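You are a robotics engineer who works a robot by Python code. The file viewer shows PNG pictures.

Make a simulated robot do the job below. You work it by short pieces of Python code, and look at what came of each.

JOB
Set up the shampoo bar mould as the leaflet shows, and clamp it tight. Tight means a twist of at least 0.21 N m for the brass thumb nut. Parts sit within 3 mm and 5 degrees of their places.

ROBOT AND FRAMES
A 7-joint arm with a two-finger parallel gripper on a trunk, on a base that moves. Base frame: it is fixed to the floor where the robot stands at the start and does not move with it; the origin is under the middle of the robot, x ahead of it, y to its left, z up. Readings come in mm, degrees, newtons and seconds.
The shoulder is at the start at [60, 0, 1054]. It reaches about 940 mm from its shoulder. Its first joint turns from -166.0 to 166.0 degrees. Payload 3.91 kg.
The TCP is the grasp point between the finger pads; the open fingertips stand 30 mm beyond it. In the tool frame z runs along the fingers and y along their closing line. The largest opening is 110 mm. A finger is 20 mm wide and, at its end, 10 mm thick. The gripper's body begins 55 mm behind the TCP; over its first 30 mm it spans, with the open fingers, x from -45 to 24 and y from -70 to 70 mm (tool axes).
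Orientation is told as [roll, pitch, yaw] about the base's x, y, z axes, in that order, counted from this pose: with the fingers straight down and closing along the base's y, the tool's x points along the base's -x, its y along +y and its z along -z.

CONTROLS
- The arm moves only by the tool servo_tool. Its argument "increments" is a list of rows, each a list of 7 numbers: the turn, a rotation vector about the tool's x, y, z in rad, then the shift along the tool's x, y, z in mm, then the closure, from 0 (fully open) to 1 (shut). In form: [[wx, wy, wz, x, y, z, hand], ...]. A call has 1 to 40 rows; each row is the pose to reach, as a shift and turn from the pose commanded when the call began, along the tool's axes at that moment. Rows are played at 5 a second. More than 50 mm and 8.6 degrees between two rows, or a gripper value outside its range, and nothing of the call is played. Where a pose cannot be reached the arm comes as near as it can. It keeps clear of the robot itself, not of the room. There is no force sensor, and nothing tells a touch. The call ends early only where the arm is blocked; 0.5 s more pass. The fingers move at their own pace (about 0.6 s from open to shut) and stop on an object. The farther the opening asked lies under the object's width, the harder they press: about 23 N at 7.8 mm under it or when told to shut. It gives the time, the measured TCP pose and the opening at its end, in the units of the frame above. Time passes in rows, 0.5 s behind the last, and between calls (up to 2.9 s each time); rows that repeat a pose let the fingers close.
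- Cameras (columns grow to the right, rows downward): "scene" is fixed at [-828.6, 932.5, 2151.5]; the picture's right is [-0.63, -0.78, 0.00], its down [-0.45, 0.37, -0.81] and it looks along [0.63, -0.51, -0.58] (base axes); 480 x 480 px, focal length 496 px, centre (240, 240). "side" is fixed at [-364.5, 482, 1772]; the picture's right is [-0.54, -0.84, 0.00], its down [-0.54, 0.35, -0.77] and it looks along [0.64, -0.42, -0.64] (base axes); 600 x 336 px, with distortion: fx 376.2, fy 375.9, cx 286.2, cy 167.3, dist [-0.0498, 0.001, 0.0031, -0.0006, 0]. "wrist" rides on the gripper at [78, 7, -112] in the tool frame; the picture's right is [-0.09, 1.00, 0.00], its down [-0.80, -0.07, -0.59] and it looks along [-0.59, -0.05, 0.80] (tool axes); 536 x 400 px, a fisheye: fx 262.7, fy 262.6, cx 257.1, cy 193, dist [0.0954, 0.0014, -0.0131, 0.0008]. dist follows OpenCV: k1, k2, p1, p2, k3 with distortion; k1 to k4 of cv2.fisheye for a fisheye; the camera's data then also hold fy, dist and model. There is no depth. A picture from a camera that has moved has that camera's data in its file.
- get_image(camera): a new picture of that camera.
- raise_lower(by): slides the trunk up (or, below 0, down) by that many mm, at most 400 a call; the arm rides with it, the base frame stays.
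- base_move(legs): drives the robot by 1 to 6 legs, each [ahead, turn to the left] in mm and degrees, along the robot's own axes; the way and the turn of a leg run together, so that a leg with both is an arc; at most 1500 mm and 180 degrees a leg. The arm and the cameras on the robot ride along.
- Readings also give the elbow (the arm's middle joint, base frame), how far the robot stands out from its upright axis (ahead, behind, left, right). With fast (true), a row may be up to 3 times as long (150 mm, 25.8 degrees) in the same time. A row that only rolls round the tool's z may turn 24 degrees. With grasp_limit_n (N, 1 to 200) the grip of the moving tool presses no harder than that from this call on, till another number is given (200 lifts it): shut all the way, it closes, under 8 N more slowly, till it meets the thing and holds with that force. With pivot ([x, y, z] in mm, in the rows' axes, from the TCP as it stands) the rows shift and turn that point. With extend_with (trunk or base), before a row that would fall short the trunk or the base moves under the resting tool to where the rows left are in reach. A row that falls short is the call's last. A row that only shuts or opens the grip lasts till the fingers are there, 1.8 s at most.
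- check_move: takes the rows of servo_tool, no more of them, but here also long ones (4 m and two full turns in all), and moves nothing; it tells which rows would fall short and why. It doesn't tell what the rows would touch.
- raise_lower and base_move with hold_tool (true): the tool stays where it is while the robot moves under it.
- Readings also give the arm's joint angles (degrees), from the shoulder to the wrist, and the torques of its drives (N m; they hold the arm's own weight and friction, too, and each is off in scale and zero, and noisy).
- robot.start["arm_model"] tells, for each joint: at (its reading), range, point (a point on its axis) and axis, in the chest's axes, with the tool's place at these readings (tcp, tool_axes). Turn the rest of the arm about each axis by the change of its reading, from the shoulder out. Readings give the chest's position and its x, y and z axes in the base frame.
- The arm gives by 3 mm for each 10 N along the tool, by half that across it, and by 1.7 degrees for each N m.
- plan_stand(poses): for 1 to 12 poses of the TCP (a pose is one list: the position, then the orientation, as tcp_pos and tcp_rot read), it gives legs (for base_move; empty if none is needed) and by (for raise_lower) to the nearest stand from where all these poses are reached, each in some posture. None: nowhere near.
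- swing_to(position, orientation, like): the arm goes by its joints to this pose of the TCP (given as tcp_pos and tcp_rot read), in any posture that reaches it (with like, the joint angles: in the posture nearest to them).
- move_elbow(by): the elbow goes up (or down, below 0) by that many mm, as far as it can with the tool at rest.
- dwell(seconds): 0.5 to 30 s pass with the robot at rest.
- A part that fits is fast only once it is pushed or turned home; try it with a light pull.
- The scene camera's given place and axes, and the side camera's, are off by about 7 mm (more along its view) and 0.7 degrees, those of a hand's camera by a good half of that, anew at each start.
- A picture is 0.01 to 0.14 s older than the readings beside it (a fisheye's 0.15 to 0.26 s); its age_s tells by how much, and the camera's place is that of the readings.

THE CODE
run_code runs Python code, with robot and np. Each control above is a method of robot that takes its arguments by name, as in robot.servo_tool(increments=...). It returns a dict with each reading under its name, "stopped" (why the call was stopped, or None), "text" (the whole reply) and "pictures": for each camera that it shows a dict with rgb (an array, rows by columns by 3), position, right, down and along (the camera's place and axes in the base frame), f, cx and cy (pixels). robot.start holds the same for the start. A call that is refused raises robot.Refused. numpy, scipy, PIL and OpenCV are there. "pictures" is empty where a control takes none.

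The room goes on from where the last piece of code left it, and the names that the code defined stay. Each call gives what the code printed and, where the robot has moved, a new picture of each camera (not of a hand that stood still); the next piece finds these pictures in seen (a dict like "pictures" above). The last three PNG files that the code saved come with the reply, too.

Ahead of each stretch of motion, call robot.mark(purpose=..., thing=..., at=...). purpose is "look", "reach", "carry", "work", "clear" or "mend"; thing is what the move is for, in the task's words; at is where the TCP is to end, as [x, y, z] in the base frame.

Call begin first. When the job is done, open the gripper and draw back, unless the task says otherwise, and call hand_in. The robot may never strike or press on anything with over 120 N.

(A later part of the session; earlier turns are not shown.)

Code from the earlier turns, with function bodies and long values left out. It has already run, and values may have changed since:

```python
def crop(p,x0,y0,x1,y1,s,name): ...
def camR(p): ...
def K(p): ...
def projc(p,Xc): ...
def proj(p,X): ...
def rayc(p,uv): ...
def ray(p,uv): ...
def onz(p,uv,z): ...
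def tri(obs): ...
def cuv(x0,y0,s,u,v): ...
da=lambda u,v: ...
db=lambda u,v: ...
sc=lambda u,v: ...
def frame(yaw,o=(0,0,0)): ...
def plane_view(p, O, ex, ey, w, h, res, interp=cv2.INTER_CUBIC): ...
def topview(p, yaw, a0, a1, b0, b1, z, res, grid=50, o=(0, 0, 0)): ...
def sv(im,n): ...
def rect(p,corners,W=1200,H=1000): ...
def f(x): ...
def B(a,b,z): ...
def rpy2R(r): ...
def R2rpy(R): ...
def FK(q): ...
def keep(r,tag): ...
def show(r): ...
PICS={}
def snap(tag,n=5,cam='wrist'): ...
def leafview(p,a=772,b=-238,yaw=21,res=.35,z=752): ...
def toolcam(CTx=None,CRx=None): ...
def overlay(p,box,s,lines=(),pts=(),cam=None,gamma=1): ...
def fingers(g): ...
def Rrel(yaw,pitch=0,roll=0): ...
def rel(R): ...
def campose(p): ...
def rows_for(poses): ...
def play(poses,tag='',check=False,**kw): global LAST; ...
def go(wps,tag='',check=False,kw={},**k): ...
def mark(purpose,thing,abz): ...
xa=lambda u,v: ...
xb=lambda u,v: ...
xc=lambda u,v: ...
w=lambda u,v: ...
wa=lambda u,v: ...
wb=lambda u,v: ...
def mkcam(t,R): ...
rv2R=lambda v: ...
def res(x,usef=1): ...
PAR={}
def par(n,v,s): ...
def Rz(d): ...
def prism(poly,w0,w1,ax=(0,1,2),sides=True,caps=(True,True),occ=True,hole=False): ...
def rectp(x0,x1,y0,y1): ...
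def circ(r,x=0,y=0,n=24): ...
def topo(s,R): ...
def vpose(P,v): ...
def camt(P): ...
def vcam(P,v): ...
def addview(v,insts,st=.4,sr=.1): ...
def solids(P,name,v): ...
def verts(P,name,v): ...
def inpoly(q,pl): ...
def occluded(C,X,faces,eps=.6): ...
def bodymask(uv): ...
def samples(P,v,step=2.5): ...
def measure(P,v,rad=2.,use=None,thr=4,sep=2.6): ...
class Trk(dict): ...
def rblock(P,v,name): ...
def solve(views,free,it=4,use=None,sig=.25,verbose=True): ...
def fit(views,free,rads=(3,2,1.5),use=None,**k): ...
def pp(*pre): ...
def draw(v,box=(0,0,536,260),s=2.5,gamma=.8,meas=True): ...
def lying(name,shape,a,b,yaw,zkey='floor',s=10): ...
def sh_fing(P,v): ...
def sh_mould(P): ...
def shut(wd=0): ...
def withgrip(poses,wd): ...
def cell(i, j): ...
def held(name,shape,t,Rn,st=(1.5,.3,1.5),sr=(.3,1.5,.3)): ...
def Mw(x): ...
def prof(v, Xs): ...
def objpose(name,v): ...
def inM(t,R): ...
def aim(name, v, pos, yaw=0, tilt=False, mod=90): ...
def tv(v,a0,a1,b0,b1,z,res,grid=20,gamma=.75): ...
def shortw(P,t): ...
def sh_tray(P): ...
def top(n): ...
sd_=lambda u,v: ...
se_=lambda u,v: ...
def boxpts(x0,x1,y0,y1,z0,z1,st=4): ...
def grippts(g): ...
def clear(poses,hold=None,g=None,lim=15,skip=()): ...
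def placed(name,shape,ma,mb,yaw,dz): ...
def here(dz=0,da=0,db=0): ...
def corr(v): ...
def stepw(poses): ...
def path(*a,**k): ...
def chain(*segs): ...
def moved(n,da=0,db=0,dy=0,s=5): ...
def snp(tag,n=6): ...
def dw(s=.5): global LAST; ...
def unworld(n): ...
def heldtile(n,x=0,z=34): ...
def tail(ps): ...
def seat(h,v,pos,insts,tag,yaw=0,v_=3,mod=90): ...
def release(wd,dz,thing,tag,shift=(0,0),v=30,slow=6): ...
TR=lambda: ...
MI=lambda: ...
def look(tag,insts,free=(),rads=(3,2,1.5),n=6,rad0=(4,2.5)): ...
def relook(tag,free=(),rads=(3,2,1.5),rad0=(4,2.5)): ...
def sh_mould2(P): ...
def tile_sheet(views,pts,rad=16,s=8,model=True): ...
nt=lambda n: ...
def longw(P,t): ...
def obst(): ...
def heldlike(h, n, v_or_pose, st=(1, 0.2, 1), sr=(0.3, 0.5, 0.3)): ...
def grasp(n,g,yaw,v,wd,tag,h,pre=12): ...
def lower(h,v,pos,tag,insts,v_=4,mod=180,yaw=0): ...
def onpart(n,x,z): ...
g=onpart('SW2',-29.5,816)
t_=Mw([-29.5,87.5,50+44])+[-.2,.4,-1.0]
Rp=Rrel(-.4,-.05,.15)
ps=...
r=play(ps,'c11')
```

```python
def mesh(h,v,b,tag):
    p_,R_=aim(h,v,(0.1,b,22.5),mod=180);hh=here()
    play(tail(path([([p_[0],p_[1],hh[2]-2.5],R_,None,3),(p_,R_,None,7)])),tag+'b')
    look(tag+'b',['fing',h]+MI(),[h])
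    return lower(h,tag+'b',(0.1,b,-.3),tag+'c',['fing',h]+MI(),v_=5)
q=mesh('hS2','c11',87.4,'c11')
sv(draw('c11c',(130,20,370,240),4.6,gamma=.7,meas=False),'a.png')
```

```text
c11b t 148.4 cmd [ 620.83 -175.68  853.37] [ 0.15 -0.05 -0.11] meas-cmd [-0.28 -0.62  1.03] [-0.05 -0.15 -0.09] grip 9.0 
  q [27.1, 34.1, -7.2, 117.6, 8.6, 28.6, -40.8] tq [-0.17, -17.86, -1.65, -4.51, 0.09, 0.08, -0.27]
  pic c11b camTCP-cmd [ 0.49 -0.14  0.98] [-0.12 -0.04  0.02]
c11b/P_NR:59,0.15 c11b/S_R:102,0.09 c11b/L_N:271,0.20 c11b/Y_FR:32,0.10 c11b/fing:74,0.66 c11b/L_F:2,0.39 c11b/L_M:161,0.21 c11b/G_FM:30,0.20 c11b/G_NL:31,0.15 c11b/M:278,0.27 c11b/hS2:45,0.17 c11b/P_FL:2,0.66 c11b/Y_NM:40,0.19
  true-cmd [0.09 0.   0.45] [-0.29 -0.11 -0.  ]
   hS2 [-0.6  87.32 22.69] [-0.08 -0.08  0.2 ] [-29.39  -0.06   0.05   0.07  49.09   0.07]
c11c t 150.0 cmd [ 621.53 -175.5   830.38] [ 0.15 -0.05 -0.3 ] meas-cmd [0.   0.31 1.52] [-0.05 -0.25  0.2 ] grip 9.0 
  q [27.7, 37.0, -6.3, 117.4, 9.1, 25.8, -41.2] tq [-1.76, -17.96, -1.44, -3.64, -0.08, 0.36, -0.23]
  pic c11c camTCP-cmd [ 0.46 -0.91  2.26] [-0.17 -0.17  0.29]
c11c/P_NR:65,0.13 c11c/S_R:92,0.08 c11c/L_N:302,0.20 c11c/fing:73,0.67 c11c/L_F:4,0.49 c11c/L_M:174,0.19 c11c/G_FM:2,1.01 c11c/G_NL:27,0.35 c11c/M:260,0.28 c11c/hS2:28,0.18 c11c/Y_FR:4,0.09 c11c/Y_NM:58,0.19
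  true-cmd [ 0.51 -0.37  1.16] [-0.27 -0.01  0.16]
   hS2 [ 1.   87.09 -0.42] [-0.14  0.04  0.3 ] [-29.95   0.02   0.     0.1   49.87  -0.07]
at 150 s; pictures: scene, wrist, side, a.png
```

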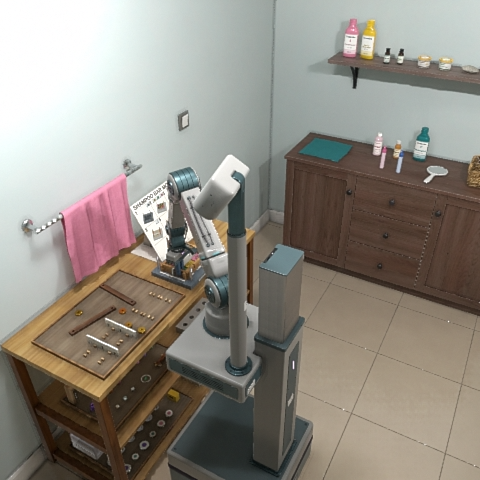

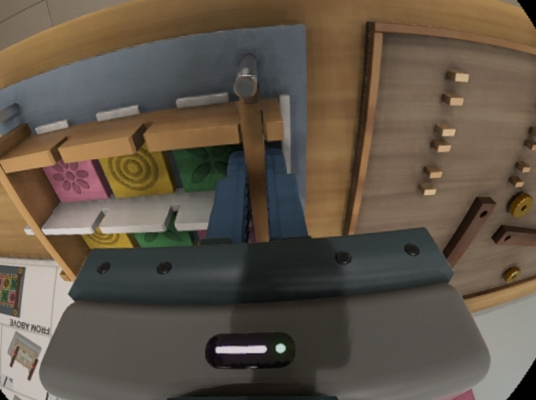

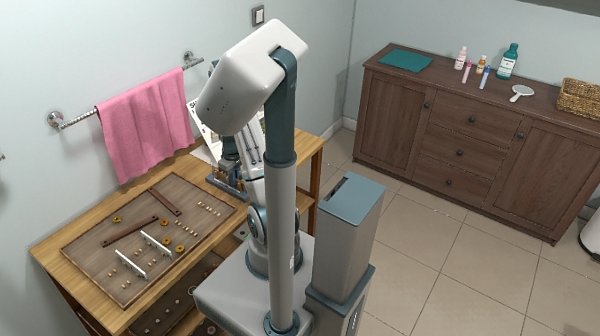

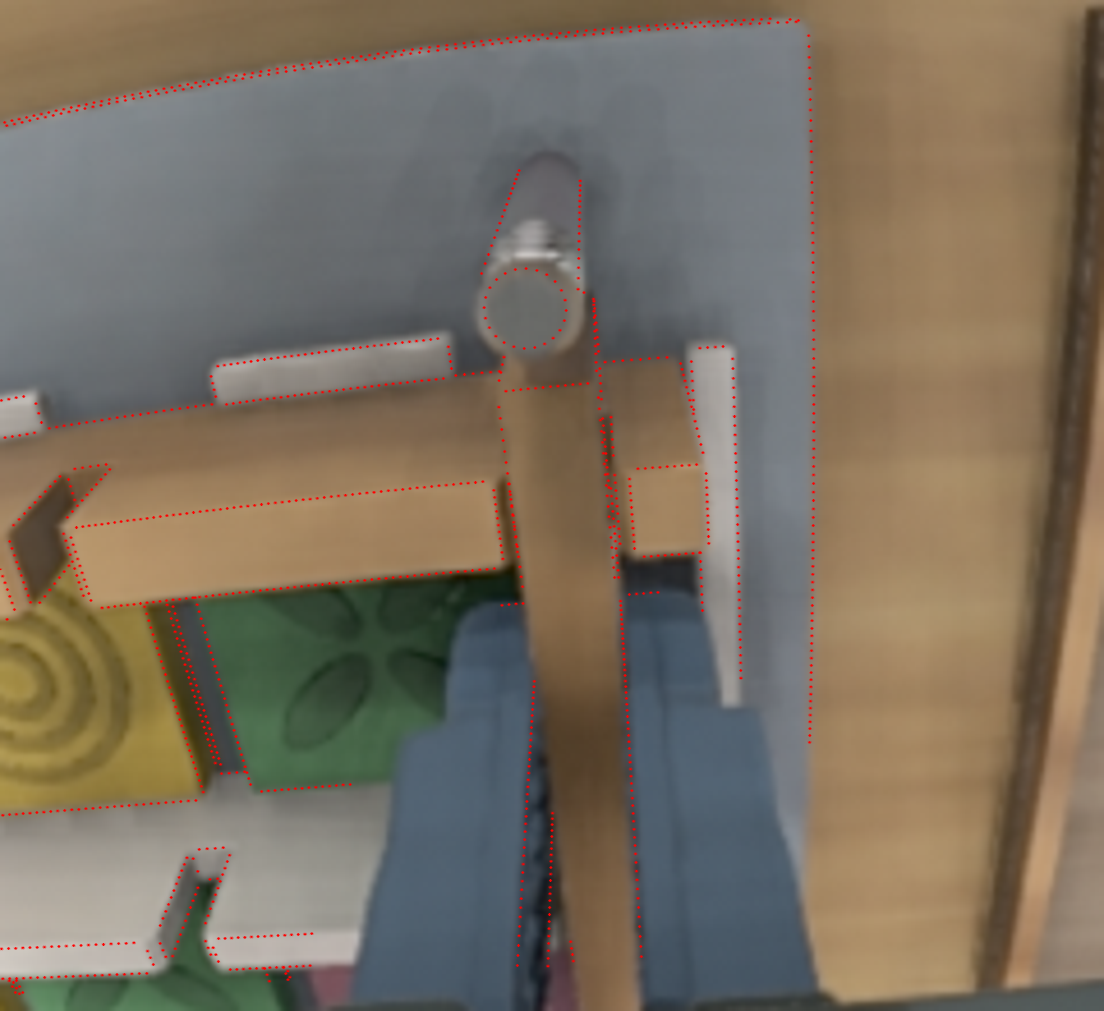

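```python
placed('S_L','SW',.3,87.3,0,0);par('S_L.z',0,.8)
r=release(22,42,'end wall','r11',slow=22);dw();p=look('r11',['fing']+MI(),['S_L','L_M','L_N'],rads=(1.5,1.5))
g=onpart('SD1',-29.5,817)
mark('reach','short divider',g)
ps=tail(path([((620,-130,876),-.4,22,36),((614,175,868),-.5,22,45),(g+[0,0,27],-.5,22,18)]));clear(ps)
r=play(ps,'h12');dw()
p=look('h12',['fing']+TR(),['SD1','SD2'])
sv(overlay(PICS['r11'],(0,10,380,250),3.4,gamma=.7),'a.png')
r=grasp('SD1',onpart('SD1',-29.5,817),-.52,'h12',22,'g12','hD1');par('hD1.r1',0,.2);par('hD1.r0',0,.15)
assert 3<r['grip_width']<7
t_=Mw([-29.5,-28.5,51+44])+[-.2,.4,-1.0];Rp=Rrel(-.4,0,.2)
mark('carry','short divider',t_-[0,0,44])
ps=tail(path([(here(16),None,None,14),(here(62,0,-5),None,None,32),((620,-60,906),Rp,None,45),(t_+[0,12,26],Rp,None,40),(t_,Rp,None,11)]));clear(ps,'hD1',5.4)
r=play(ps,'c12');dw()
p=look('c12',['fing','hD1']+MI(),['hD1'])
sv(draw('c12',(100,0,450,250),3.7,gamma=.7,meas=False),'b.png')
```

```text
r11 t 151.6 cmd [ 621.53 -175.5   872.38] [ 0.15 -0.05 -0.3 ] meas-cmd [-0.29  0.65  0.72] [-0.25 -0.45  0.2 ] grip 22.5 
  q [26.7, 31.7, -7.5, 117.4, 8.0, 31.1, -40.2] tq [-0.84, -17.07, -1.65, -4.32, -0.03, 0.15, -0.14]
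dwell t 152.1 meas-cmd [-0.24  0.52 -0.18] [-0.05 -0.35  0.1 ] grip 22.5 tq [-0.97, -17.24, -1.45, -4.26, -0.08, 0.08, -0.24]
  pic r11 camTCP-cmd [ 0.61 -0.31  1.25] [-0.07 -0.25  0.19]
r11/P_NR:50,0.12 r11/S_R:101,0.08 r11/L_N:255,0.13 r11/S_L:85,0.18 r11/fing:85,0.33 r11/L_F:18,0.18 r11/L_M:138,0.16 r11/G_FM:14,0.33 r11/G_NL:28,0.34 r11/M:321,0.24 r11/Y_FR:33,0.10 r11/P_FL:6,0.14 r11/Y_NM:38,0.18
  true-cmd [ 1.03 -0.17  0.06] [-0.28 -0.07  0.05]
   S_L [ 0.96 86.97 -0.58] [0.   0.   0.17] [ 652.   -176.16   -0.21   -0.58]
   L_M [ 0.06 -0.23  0.1 ] [ 0.   0.  -0.3] [ 650.52 -263.36   -0.68    0.1 ]
   L_N [-58.81  -0.22   0.2 ] [ 0.    0.   -0.28] [ 591.66 -262.95   -0.66    0.2 ]
clearance (12 rows): hand-SD1 11.3@12
h12 t 154.7 cmd [613.26 195.46 844.  ] [ 0.   0.  -0.5] meas-cmd [-2.21  1.15 -0.2 ] [ 0.  -0.2 -0.1] grip 22.5 
  q [-26.0, 30.5, -7.2, 128.8, 9.8, 21.0, 10.9] tq [-1.3, -15.9, -1.36, -3.84, 0.09, 0.12, -0.15]
dwell t 155.2 meas-cmd [-2.01  1.39  0.  ] [-0.2 -0.1  0. ] grip 22.5 tq [-0.22, -16.48, -1.24, -3.07, 0.02, 0.13, -0.24]
  pic h12 camTCP-cmd [-0.76 -0.24 -0.48] [-0.1  -0.13 -0.02]
h12/nut1:14,0.46 h12/T:285,0.22 h12/fing:72,0.59 h12/SD2:198,0.20 h12/bar1:23,0.21 h12/nut4:53,0.26 h12/SD1:81,0.20 h12/nut3:26,0.29
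  true-cmd [-0.19  0.06  0.36] [-0.15 -0.06  0.  ]
   SD1 [-11.   458.44 -16.19] [ 0.    0.   -0.27] [642.5  195.38  -0.65]
   SD2 [-10.78 558.87 -16.19] [ 0.    0.   -0.13] [643.38 295.8   -0.51]
clearance (5 rows): hand-SD1 8.0@2; hand-nut3 8.2@4
g12 t 156.9 cmd [613.19 195.65 816.64] [ 0.    0.   -0.52] meas-cmd [-1.33 -0.22 -0.54] [-0.2  -0.1   0.02] grip 5.4 
  q [-24.8, 34.8, -5.7, 128.4, 10.6, 17.0, 10.1] tq [-0.89, -16.84, -1.35, -2.91, 0.07, 0.11, -0.26]
hD1 [-29.5    0.    51.07] -0.12593637172536648
clearance (19 rows): part-L_F 2.5@19; part-L_N 2.6@19; part-L_M 2.7@19; part-floor 6.2@1; part-rod 9.1@12
c12 t 160.9 cmd [ 620.58 -291.03  876.12] [ 0.2  0.  -0.4] meas-cmd [-0.3  -0.46  0.38] [-0.1 -0.1 -0. ] grip 5.4 
  q [35.0, 38.9, -11.8, 102.3, 11.8, 40.0, -53.3] tq [-0.5, -21.42, -1.91, -5.24, 0.04, 0.03, -0.22]
dwell t 161.4 meas-cmd [-0.32 -0.23  0.48] [-0.1 -0.1 -0. ] grip 5.4 tq [-0.57, -21.37, -2.28, -5.25, 0.03, 0.09, -0.26]
  pic c12 camTCP-cmd [-0.85 -1.29  0.85] [-0.02  0.03  0.09]
c12/hD1:35,0.15 c12/P_NR:24,0.55 c12/S_R:87,0.19 c12/L_N:269,0.16 c12/S_L:109,0.54 c12/fing:77,0.67 c12/L_F:26,0.29 c12/L_M:123,0.19 c12/G_FM:15,0.23 c12/G_NL:50,0.49 c12/M:329,0.27 c12/Y_FR:4,0.69 c12/P_FL:28,0.16 c12/Y_NM:34,0.40
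  true-cmd [ 0.16 -0.75  0.46] [-0.15  0.01 -0.1 ]
   hD1 [ -0.44 -28.97  43.91] [ 0.18  0.01 -0.26] [-29.11  -0.13  -0.09  -0.    50.54   0.13]
at 161 s; pictures: scene, wrist, side, a.png, b.png
```

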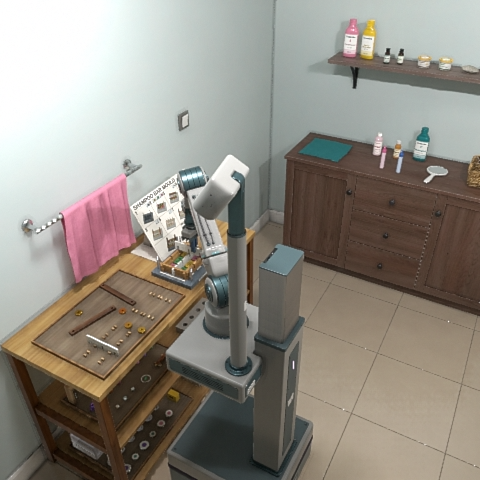

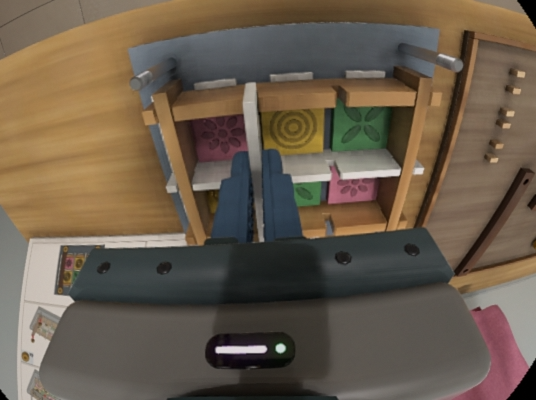

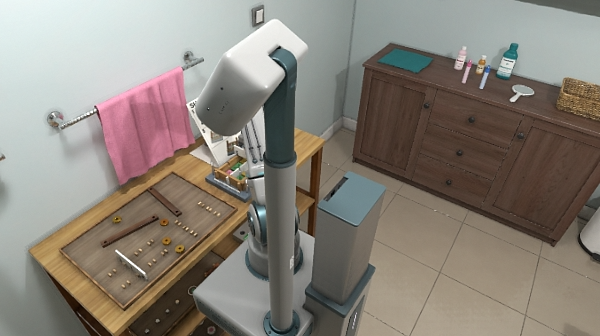

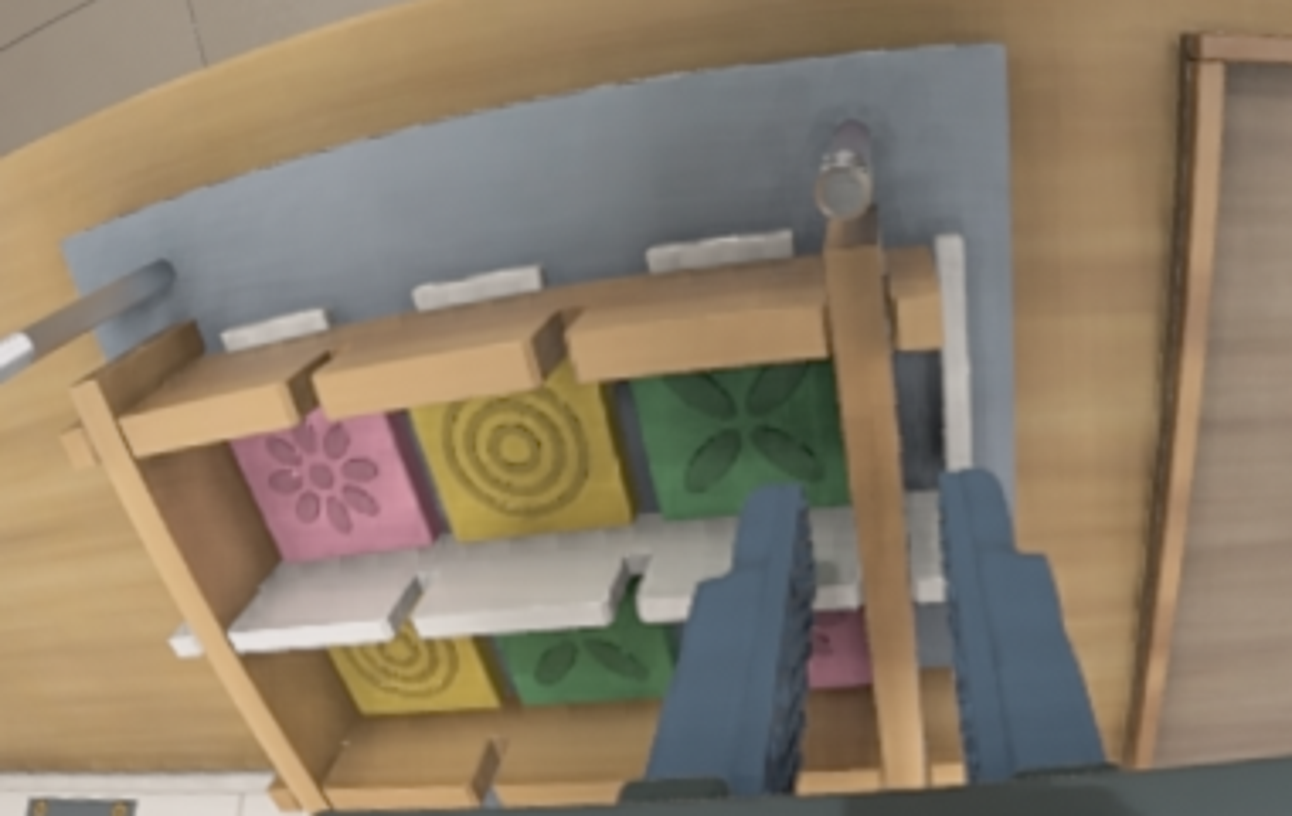

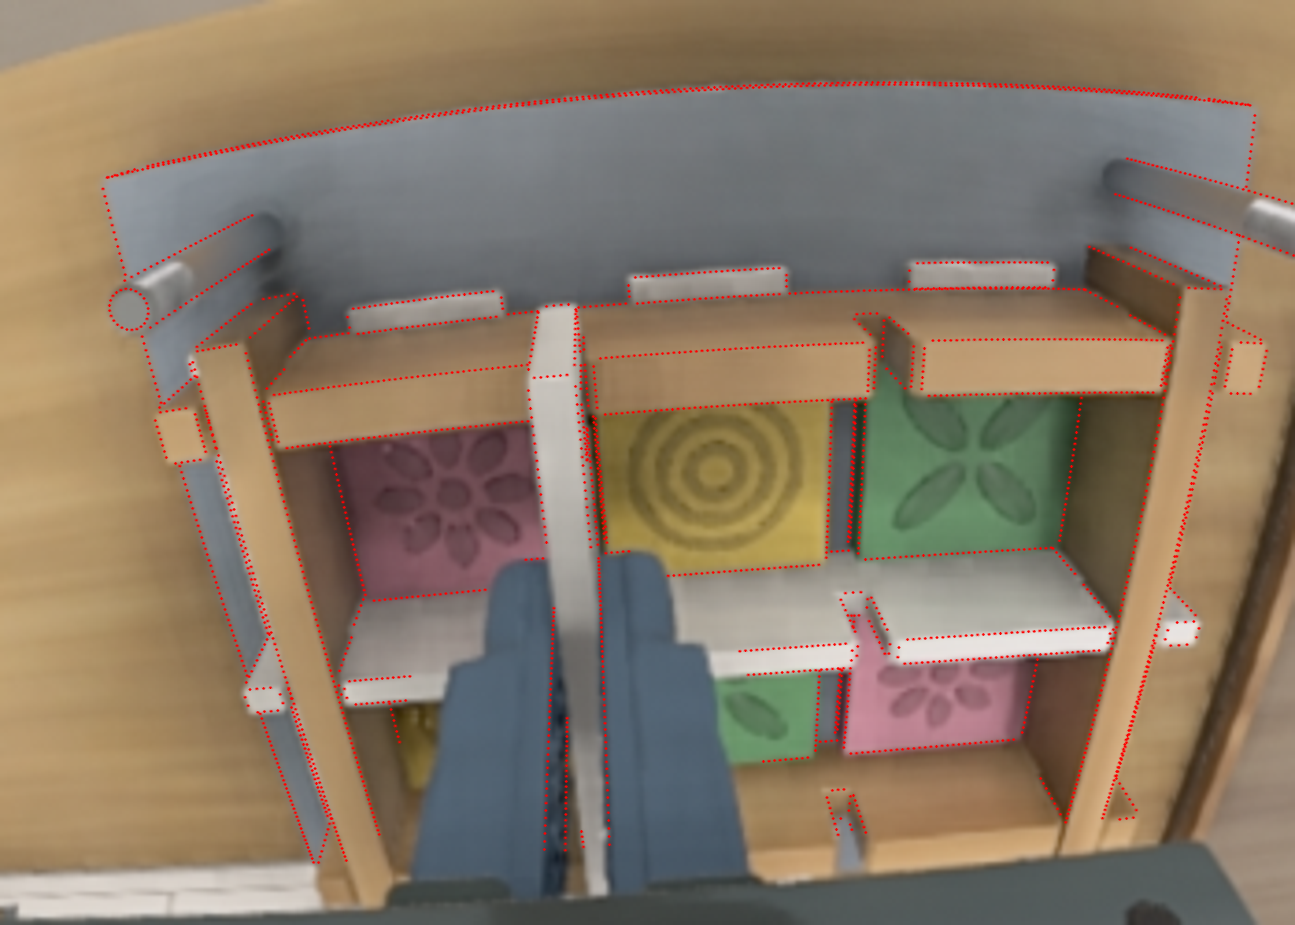

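```python
q=mesh('hD1','c12',-28.65,'c12')
sv(draw('c12c',(130,20,370,240),4.6,gamma=.7,meas=False),'a.png')
```

```text
c12b t 162.7 cmd [ 621.12 -290.85  854.71] [ 0.2   0.   -0.14] meas-cmd [ 0.05 -0.03  0.69] [-0.1  -0.1  -0.16] grip 5.4 
  q [35.4, 41.2, -11.2, 102.3, 12.3, 37.6, -53.5] tq [-0.42, -22.14, -2.09, -5.23, 0.04, 0.04, -0.21]
  pic c12b camTCP-cmd [-0.19 -0.8   0.5 ] [ 0.02 -0.   -0.27]
c12b/hD1:36,0.14 c12b/P_NR:28,0.38 c12b/S_R:117,0.16 c12b/L_N:304,0.18 c12b/S_L:121,0.68 c12b/fing:76,0.65 c12b/L_F:3,0.41 c12b/L_M:149,0.19 c12b/G_FM:15,0.29 c12b/G_NL:70,0.49 c12b/M:351,0.33 c12b/Y_FR:4,0.32 c12b/P_FL:29,0.20 c12b/Y_NM:36,0.51
  true-cmd [ 0.72 -0.55  2.29] [-0.18  0.04 -0.35]
   hD1 [  0.67 -28.67  24.13] [ 0.12  0.05 -0.26] [-29.15  -0.11  -0.16   0.01  50.73   0.14]
c12c t 164.4 cmd [ 620.54 -290.96  830.29] [0.2  0.   0.11] meas-cmd [-0.34 -0.71  1.81] [-0.2  -0.2  -0.11] grip 5.4 
  q [36.2, 43.7, -10.2, 102.3, 12.7, 35.0, -54.5] tq [-0.33, -19.72, -2.5, -4.13, 0.02, -0.14, -0.34]
  pic c12c camTCP-cmd [-0.18 -1.77  1.86] [-0.13 -0.16  0.04]
c12c/hD1:33,0.12 c12c/P_NR:20,0.44 c12c/S_R:112,0.20 c12c/L_N:354,0.20 c12c/S_L:113,0.81 c12c/fing:74,0.63 c12c/L_M:171,0.25 c12c/G_FM:2,0.44 c12c/G_NL:72,0.57 c12c/M:341,0.52 c12c/P_FL:5,0.33 c12c/Y_NM:33,0.48
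  true-cmd [ 0.38 -1.06  2.18] [-0.21  0.14 -0.21]
   hD1 [ -0.22 -29.04  -0.56] [0.1  0.08 0.2 ] [-29.26  -0.11  -0.1   -0.06  50.84   0.08]
at 164 s; pictures: scene, wrist, side, a.png
```

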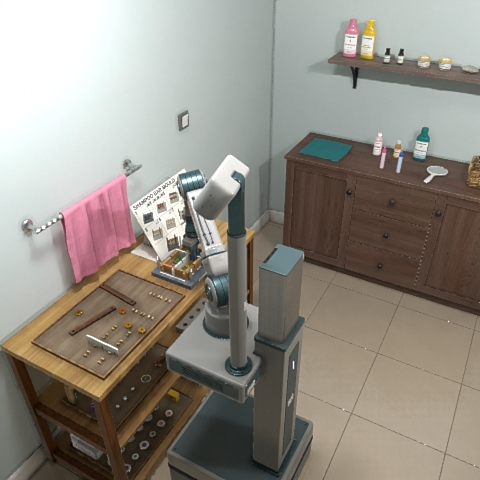

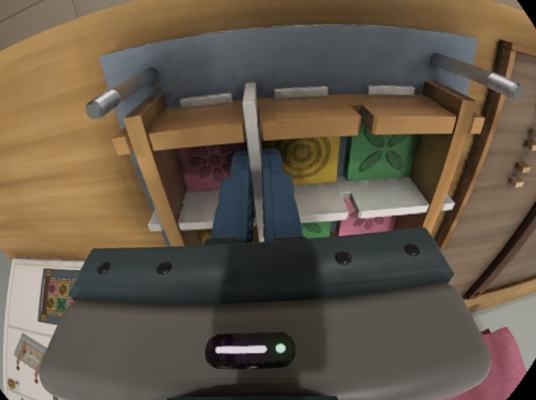

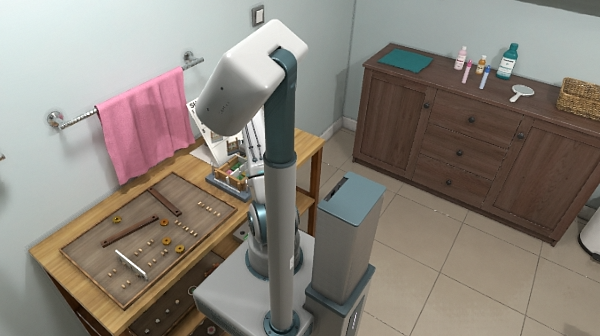

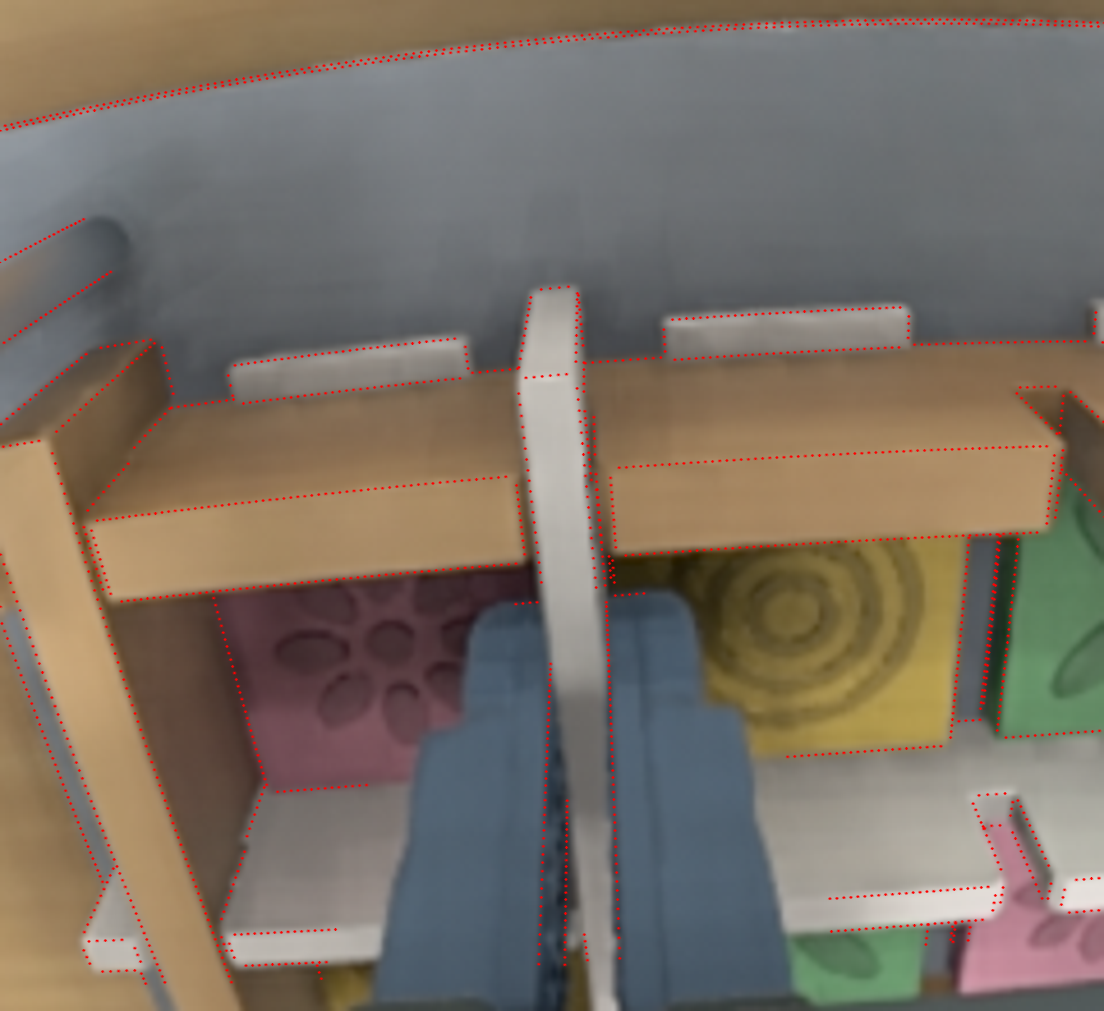

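```python
placed('D_R','SD',0,-28.8,0,0);par('D_R.z',0,.8)
r=release(18,42,'short divider','r12',slow=22);dw();p=look('r12',['fing']+MI(),['D_R'],rads=(1.5,1.5))
vv=['r11','c12','c12c','r12']
fit(vv,lambda k:k.startswith(tuple(v+'.' for v in vv)+('S_','L_','D_','G_','P_','Y_')),rads=(1.5,1.5))
for n in MI()[1:]: print(n,*inM(*objpose(n,None)))
g=onpart('SD2',-29.5,817)
mark('reach','short divider',g)
ps=tail(path([((620,-240,878),-.4,18,36),((614,272,870),-.5,22,45),(g+[0,0,27],-.5,22,18)]));clear(ps)
r=play(ps,'h13');dw()
p=look('h13',['fing']+TR(),['SD2'])
r=grasp('SD2',onpart('SD2',-29.5,817),-.52,'h13',22,'g13','hD2');par('hD2.r1',0,.2);par('hD2.r0',0,.15)
assert 3<r['grip_width']<7
t_=Mw([-29.5,28.5,51+44])+[-.2,.4,-1.0];Rp=Rrel(-.3,0,.15)
mark('carry','short divider',t_-[0,0,44])
ps=tail(path([(here(16),None,None,14),(here(62,0,-5),None,None,32),((620,-60,908),Rp,None,45),(t_+[0,12,28],Rp,None,40),(t_,Rp,None,11)]));clear(ps,'hD2',5.4)
r=play(ps,'c13');dw()
p=look('c13',['fing','hD2']+MI(),['hD2'])
sv(draw('c13',(60,0,410,250),3.7,gamma=.7,meas=False),'b.png')
```

```text
r12 t 166.1 cmd [ 620.54 -290.96  872.29] [0.2  0.   0.11] meas-cmd [0.27 0.01 1.01] [-0.2  -0.2  -0.11] grip 18.2 
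  q [35.4, 39.2, -11.2, 102.4, 11.5, 39.3, -53.4] tq [-0.44, -20.69, -2.72, -5.06, -0.01, 0.17, -0.18]
dwell t 166.6 meas-cmd [ 0.14 -0.04  0.91] [-0.2  -0.2  -0.11] grip 18.2 tq [-0.68, -20.85, -1.99, -5.5, 0.01, 0.1, -0.25]
  pic r12 camTCP-cmd [ 0.25  0.05 -0.51] [-0.07 -0.12 -0.06]
r12/P_NR:26,0.30 r12/S_R:88,0.17 r12/L_N:280,0.17 r12/S_L:126,0.52 r12/fing:66,0.29 r12/L_F:15,0.37 r12/L_M:119,0.23 r12/G_FM:13,0.48 r12/G_NL:61,0.46 r12/M:379,0.36 r12/Y_FR:6,0.57 r12/D_R:65,0.15 r12/P_FL:29,0.22 r12/Y_NM:31,0.37
  true-cmd [ 0.84 -0.29 -0.02] [-0.19  0.11 -0.19]
   D_R [ -0.04 -29.12  -0.32] [0.   0.   0.16] [ 650.23 -292.24   -0.22   -0.32]
r11/P_NR:49,0.12 r11/S_R:100,0.07 r11/L_N:242,0.16 r11/S_L:87,0.22 r11/fing:85,0.33 r11/L_F:19,0.18 r11/L_M:140,0.19 r11/G_FM:14,0.13 r11/G_NL:29,0.21 r11/M:275,0.25 r11/Y_FR:33,0.06 r11/P_FL:7,0.16 r11/Y_NM:38,0.20 c12/hD1:35,0.15 c12/P_NR:23,0.23 c12/S_R:89,0.18 c12/L_N:252,0.16 c12/S_L:135,0.10 c12/fing:77,0.67 c12/L_F:27,0.21 c12/L_M:124,0.23 c12/G_FM:15,0.14 c12/G_NL:54,0.22 c12/M:342,0.20 c12/Y_FR:4,0.68 c12/P_FL:34,0.13 c12/Y_NM:47,0.10 c12c/hD1:32,0.15 c12c/P_NR:18,0.29 c12c/S_R:108,0.13 c12c/L_N:348,0.21 c12c/S_L:118,0.13 c12c/fing:74,0.63 c12c/L_M:171,0.22 c12c/G_FM:2,0.03 c12c/G_NL:77,0.30 c12c/M:366,0.41 c12c/P_FL:7,0.21 c12c/Y_NM:35,0.14 r12/P_NR:28,0.17 r12/S_R:102,0.27 r12/L_N:264,0.15 r12/S_L:135,0.10 r12/fing:66,0.29 r12/L_F:14,0.26 r12/L_M:120,0.20 r12/G_FM:17,0.42 r12/G_NL:64,0.26 r12/M:379,0.31 r12/Y_FR:6,0.11 r12/D_R:66,0.24 r12/P_FL:37,0.16 r12/Y_NM:48,0.23
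P_FL [28.45 56.65 -2.43] [0.   0.   0.43]
G_NL [-28.23  56.69  -2.56] [ 0.    0.   -0.01]
P_NR [-28.16 -56.73  -2.46] [0.   0.   0.04]
Y_FR [ 28.44 -57.32  -2.4 ] [0.   0.   0.22]
G_FM [28.53 -0.25 -2.5 ] [ 0.    0.   -0.55]
Y_NM [-28.66  -0.28  -2.48] [0.   0.   0.04]
L_F [59.16 -0.1   0.4 ] [ 0.    0.   -0.07]
L_N [-58.96  -0.51  -0.12] [ 0.    0.   -0.17]
L_M [-0.13 -0.22  0.14] [ 0.    0.   -0.18]
S_R [ -0.15 -88.25  -0.56] [ 0.    0.   -0.18]
S_L [ 0.55 87.18  0.02] [0.   0.   0.35]
D_R [ -0.11 -29.41  -0.6 ] [0.   0.   0.14]
clearance (17 rows): hand-SD2 11.3@17
h13 t 170.4 cmd [613.88 296.07 844.  ] [ 0.   0.  -0.5] meas-cmd [-2.36  0.23  0.9 ] [-0.1 -0.1 -0.1] grip 22.4 
  q [-42.5, 34.5, -11.9, 120.4, 14.9, 26.4, 19.4] tq [-0.78, -18.45, -2.16, -4.28, -0.01, 0.15, -0.2]
dwell t 170.9 meas-cmd [-2.17  0.15  1.3 ] [-0.1 -0.1 -0.1] grip 22.4 tq [-0.66, -18.4, -2.01, -4.23, 0.03, 0.09, -0.25]
  pic h13 camTCP-cmd [0.54 0.17 1.02] [-0.03 -0.13  0.02]
h13/nut1:25,0.51 h13/T:219,0.12 h13/fing:81,0.31 h13/SD2:77,0.22 h13/bar1:66,0.23 h13/nut4:67,0.19 h13/nut3:67,0.22
  true-cmd [-0.03  0.44  0.42] [-0.1  -0.06 -0.02]
   SD2 [-10.82 558.7  -16.19] [ 0.    0.   -0.05] [643.34 295.63  -0.43]
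clearance (5 rows): hand-SD2 7.6@3
g13 t 172.6 cmd [613.87 295.41 816.58] [ 0.   0.  -0.5] meas-cmd [-0.75 -0.52  0.22] [-0.1 -0.2 -0.1] grip 5.5 
  q [-41.0, 38.0, -10.3, 120.2, 15.9, 22.8, 18.3] tq [-1.19, -18.09, -2.28, -2.86, -0.01, 0.13, -0.23]
hD2 [-29.5    0.    51.07] 0.08707279552283394
clearance (20 rows): part-L_F 2.4@20; part-L_M 2.7@20; part-L_N 2.9@20; part-floor 6.2@1; part-rod 9.9@15
c13 t 176.8 cmd [ 620.96 -234.03  876.12] [ 0.15  0.   -0.3 ] meas-cmd [-0.38 -1.17  1.58] [ 0.05 -0.1  -0.2 ] grip 5.5 
  q [27.2, 35.4, -14.9, 110.3, 15.0, 36.2, -51.5] tq [-1.07, -19.25, -2.2, -4.92, 0.04, 0.04, -0.2]
dwell t 177.3 meas-cmd [-0.52 -1.    1.78] [-0.05 -0.1  -0.2 ] grip 5.5 tq [-0.82, -19.62, -2.53, -4.9, 0.02, 0.13, -0.28]
  pic c13 camTCP-cmd [-0.62 -1.22  0.91] [-0.13  0.   -0.09]
c13/P_NR:32,0.19 c13/S_R:122,0.09 c13/L_N:208,0.18 c13/S_L:128,0.17 c13/fing:77,0.57 c13/L_F:15,0.20 c13/L_M:110,0.14 c13/G_FM:5,0.08 c13/G_NL:48,0.19 c13/M:333,0.25 c13/Y_FR:21,0.14 c13/D_R:110,0.12 c13/hD2:35,0.15 c13/P_FL:10,0.13 c13/Y_NM:30,0.32
  true-cmd [ 0.16 -0.93  0.59] [-0.06 -0.18 -0.17]
   hD2 [-0.31 27.91 43.97] [ 0.22 -0.14 -0.2 ] [-29.07  -0.13  -0.09   0.04  50.71   0.12]
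at 177 s; pictures: scene, wrist, side, b.png
```

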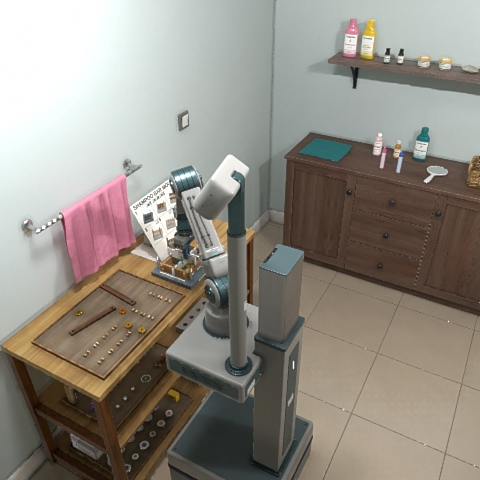

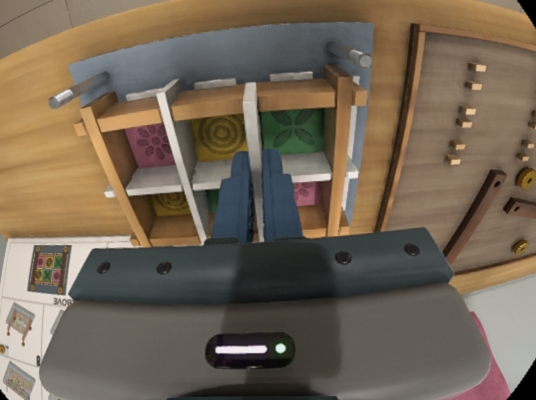

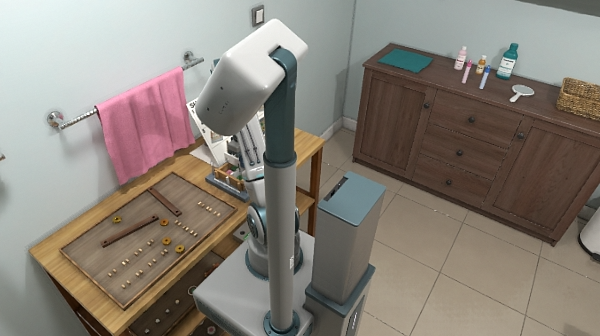

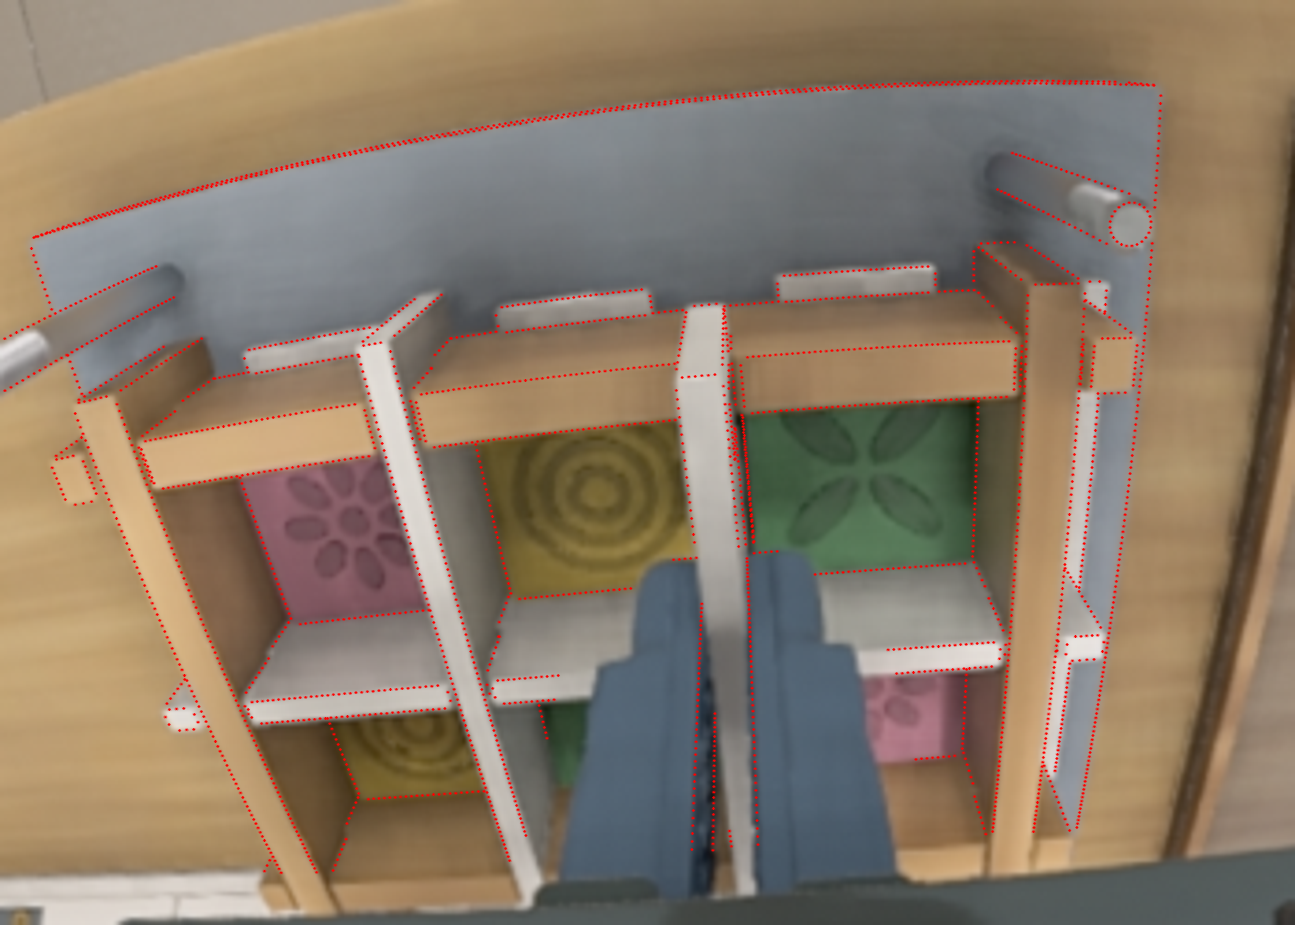

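```python
q=mesh('hD2','c13',28.3,'c13')
sv(draw('c13c',(130,20,370,240),4.6,gamma=.7,meas=False),'a.png')
```

```text
c13b t 178.6 cmd [ 621.36 -233.75  854.65] [ 0.15  0.   -0.1 ] meas-cmd [-1.67 -1.52  0.65] [ 0.15 -0.1   0.2 ] grip 5.5 
  q [28.1, 37.8, -13.7, 110.4, 15.6, 33.6, -52.5] tq [-0.33, -19.75, -1.92, -4.92, 0.1, 0.08, -0.23]
  pic c13b camTCP-cmd [ 0.52 -1.01  0.76] [ 0.05 -0.07  0.14]
c13b/P_NR:31,0.19 c13b/S_R:124,0.06 c13b/L_N:249,0.18 c13b/S_L:111,0.19 c13b/fing:74,0.45 c13b/L_M:127,0.17 c13b/G_FM:4,0.09 c13b/G_NL:42,0.18 c13b/M:333,0.31 c13b/Y_FR:22,0.16 c13b/D_R:108,0.11 c13b/hD2:34,0.15 c13b/P_FL:11,0.09 c13b/Y_NM:31,0.27
  true-cmd [-0.08 -1.32  1.9 ] [-0.06 -0.11  0.13]
   hD2 [-0.08 27.95 23.44] [ 0.19 -0.11  0.28] [-29.2   -0.09  -0.21  -0.    51.05   0.14]
c13c t 180.1 cmd [ 621.55 -233.26  830.91] [ 0.15  0.   -0.38] meas-cmd [-1.78 -0.21  2.59] [-0.15 -0.3  -0.12] grip 5.5 
  q [28.9, 40.4, -12.6, 110.4, 16.6, 30.8, -52.8] tq [-0.98, -18.79, -2.2, -3.76, 0.08, 0.06, -0.19]
  pic c13c camTCP-cmd [-0.62 -1.42  2.42] [-0.1  -0.08 -0.06]
c13c/P_NR:33,0.45 c13c/S_R:108,0.35 c13c/L_N:303,0.22 c13c/S_L:113,0.18 c13c/fing:73,0.58 c13c/L_M:145,0.17 c13c/G_FM:2,1.11 c13c/G_NL:35,0.26 c13c/M:313,0.44 c13c/Y_FR:2,0.19 c13c/D_R:106,0.12 c13c/hD2:34,0.14 c13c/P_FL:2,0.66 c13c/Y_NM:25,0.54
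  true-cmd [ 0.16 -1.74  2.5 ] [ 0.23 -0.09  0.01]
   hD2 [ 0.48 28.11 -0.  ] [ 0.45 -0.15 -0.07] [-29.34  -0.07  -0.18  -0.06  51.33   0.09]
at 180 s; pictures: scene, wrist, side, a.png
```

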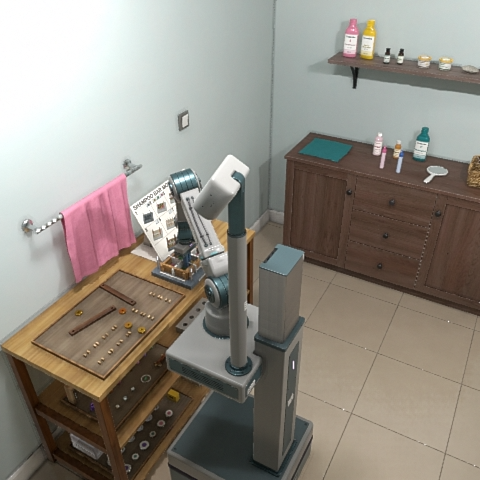

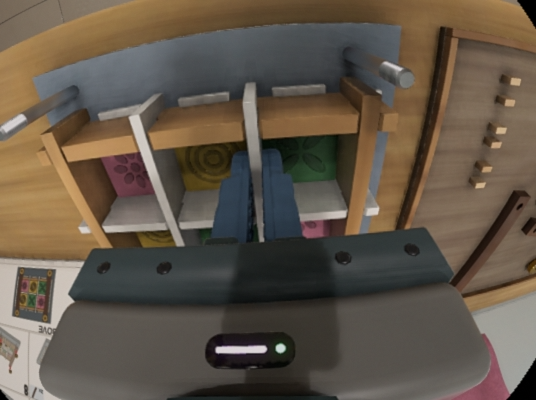

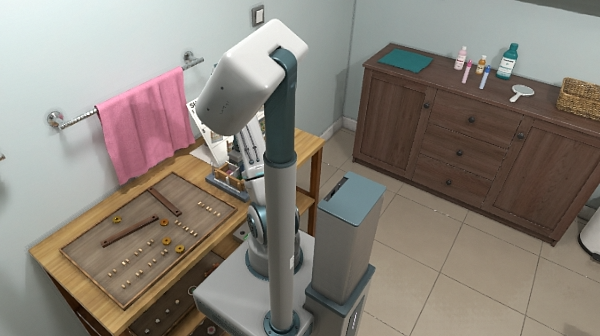

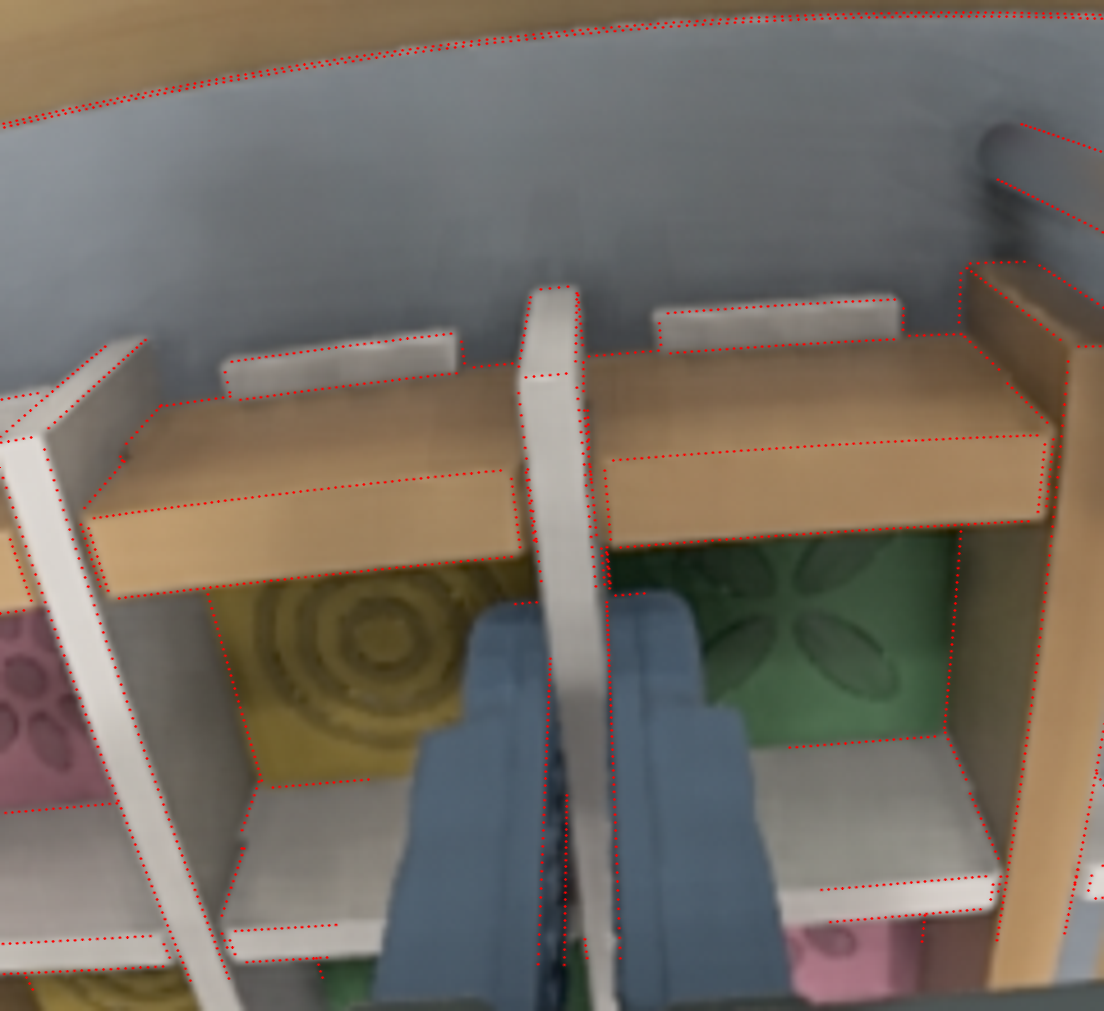

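```python
placed('D_L','SD',0,28.2,0,0);par('D_L.z',0,.5)
r=release(18,42,'short divider','r13',slow=22);dw();p=look('r13',['fing']+MI(),['D_L'],rads=(1.5,1.5))
g=onpart('bar1',-12,800.3);y=PAR['bar1.yaw']
mark('reach','clamp bar',g)
ps=tail(path([((635,-150,880),-1,26,36),((770,20,850),y,40,42),(g+[0,0,26],y,40,18)]));clear(ps)
r=play(ps,'h14');dw()
p=look('h14',['fing']+TR(),['bar1'])
sv(overlay(PICS['r13'],(30,10,410,250),3.4,gamma=.7),'a.png');sv(draw('h14',(100,0,450,250),3.7,gamma=.7,meas=False),'b.png')
```

```text
r13 t 182.0 cmd [ 621.55 -233.26  872.91] [ 0.15  0.   -0.38] meas-cmd [-0.91  0.09  0.49] [-0.15 -0.3  -0.12] grip 17.9 
  q [26.3, 35.9, -15.8, 110.4, 16.3, 35.7, -52.4] tq [-0.57, -19.38, -2.13, -4.76, -0.06, 0.16, -0.19]
dwell t 182.5 meas-cmd [-1.    0.12  0.39] [-0.15 -0.3  -0.12] grip 17.9 tq [-0.64, -18.81, -2.66, -4.7, 0.01, 0.09, -0.26]
  pic r13 camTCP-cmd [ 0.1  -1.35 -0.05] [-0.11 -0.17  0.  ]
r13/P_NR:32,0.42 r13/S_R:126,0.13 r13/L_N:232,0.17 r13/S_L:123,0.30 r13/fing:66,0.37 r13/L_F:9,0.37 r13/L_M:105,0.21 r13/G_FM:5,0.10 r13/G_NL:47,0.44 r13/D_L:71,0.17 r13/M:341,0.26 r13/Y_FR:20,0.18 r13/D_R:91,0.47 r13/P_FL:13,1.42 r13/Y_NM:29,0.34
  true-cmd [ 0.13 -1.39  0.35] [ 0.02 -0.27 -0.07]
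   D_L [-0.02 28.03 -0.16] [ 0.    0.   -0.15] [ 650.63 -235.09   -0.53   -0.16]
clearance (12 rows): 
h14 t 185.1 cmd [784.9   37.28 826.3 ] [ 0.    0.   -7.78] meas-cmd [-0.87 -1.14  2.3 ] [-0.1   0.   -0.02] grip 40.1 
  q [-8.4, 47.0, -15.8, 98.0, 18.8, 37.6, -10.2] tq [-0.82, -22.95, -2.51, -5.09, 0.08, 0.07, -0.35]
dwell t 185.6 meas-cmd [-1.17 -1.35  2.5 ] [-0.1  -0.1  -0.02] grip 40.1 tq [-0.99, -22.78, -2.97, -4.38, 0.0, 0.08, -0.28]
  pic h14 camTCP-cmd [-0.12 -1.92  0.97] [ 0.01 -0.03  0.13]
h14/nut1:30,0.27 h14/T:243,0.10 h14/fing:118,0.25 h14/nut2:68,0.21 h14/bar1:168,0.22 h14/bar2:137,0.35
  true-cmd [-0.21 -1.63  0.66] [-0.13  0.01 -0.05]
   bar1 [143.67 299.71 -16.19] [ 0.    0.   -7.55] [796.11  35.63  -7.93]
at 186 s; pictures: scene, wrist, side, a.png, b.png
```

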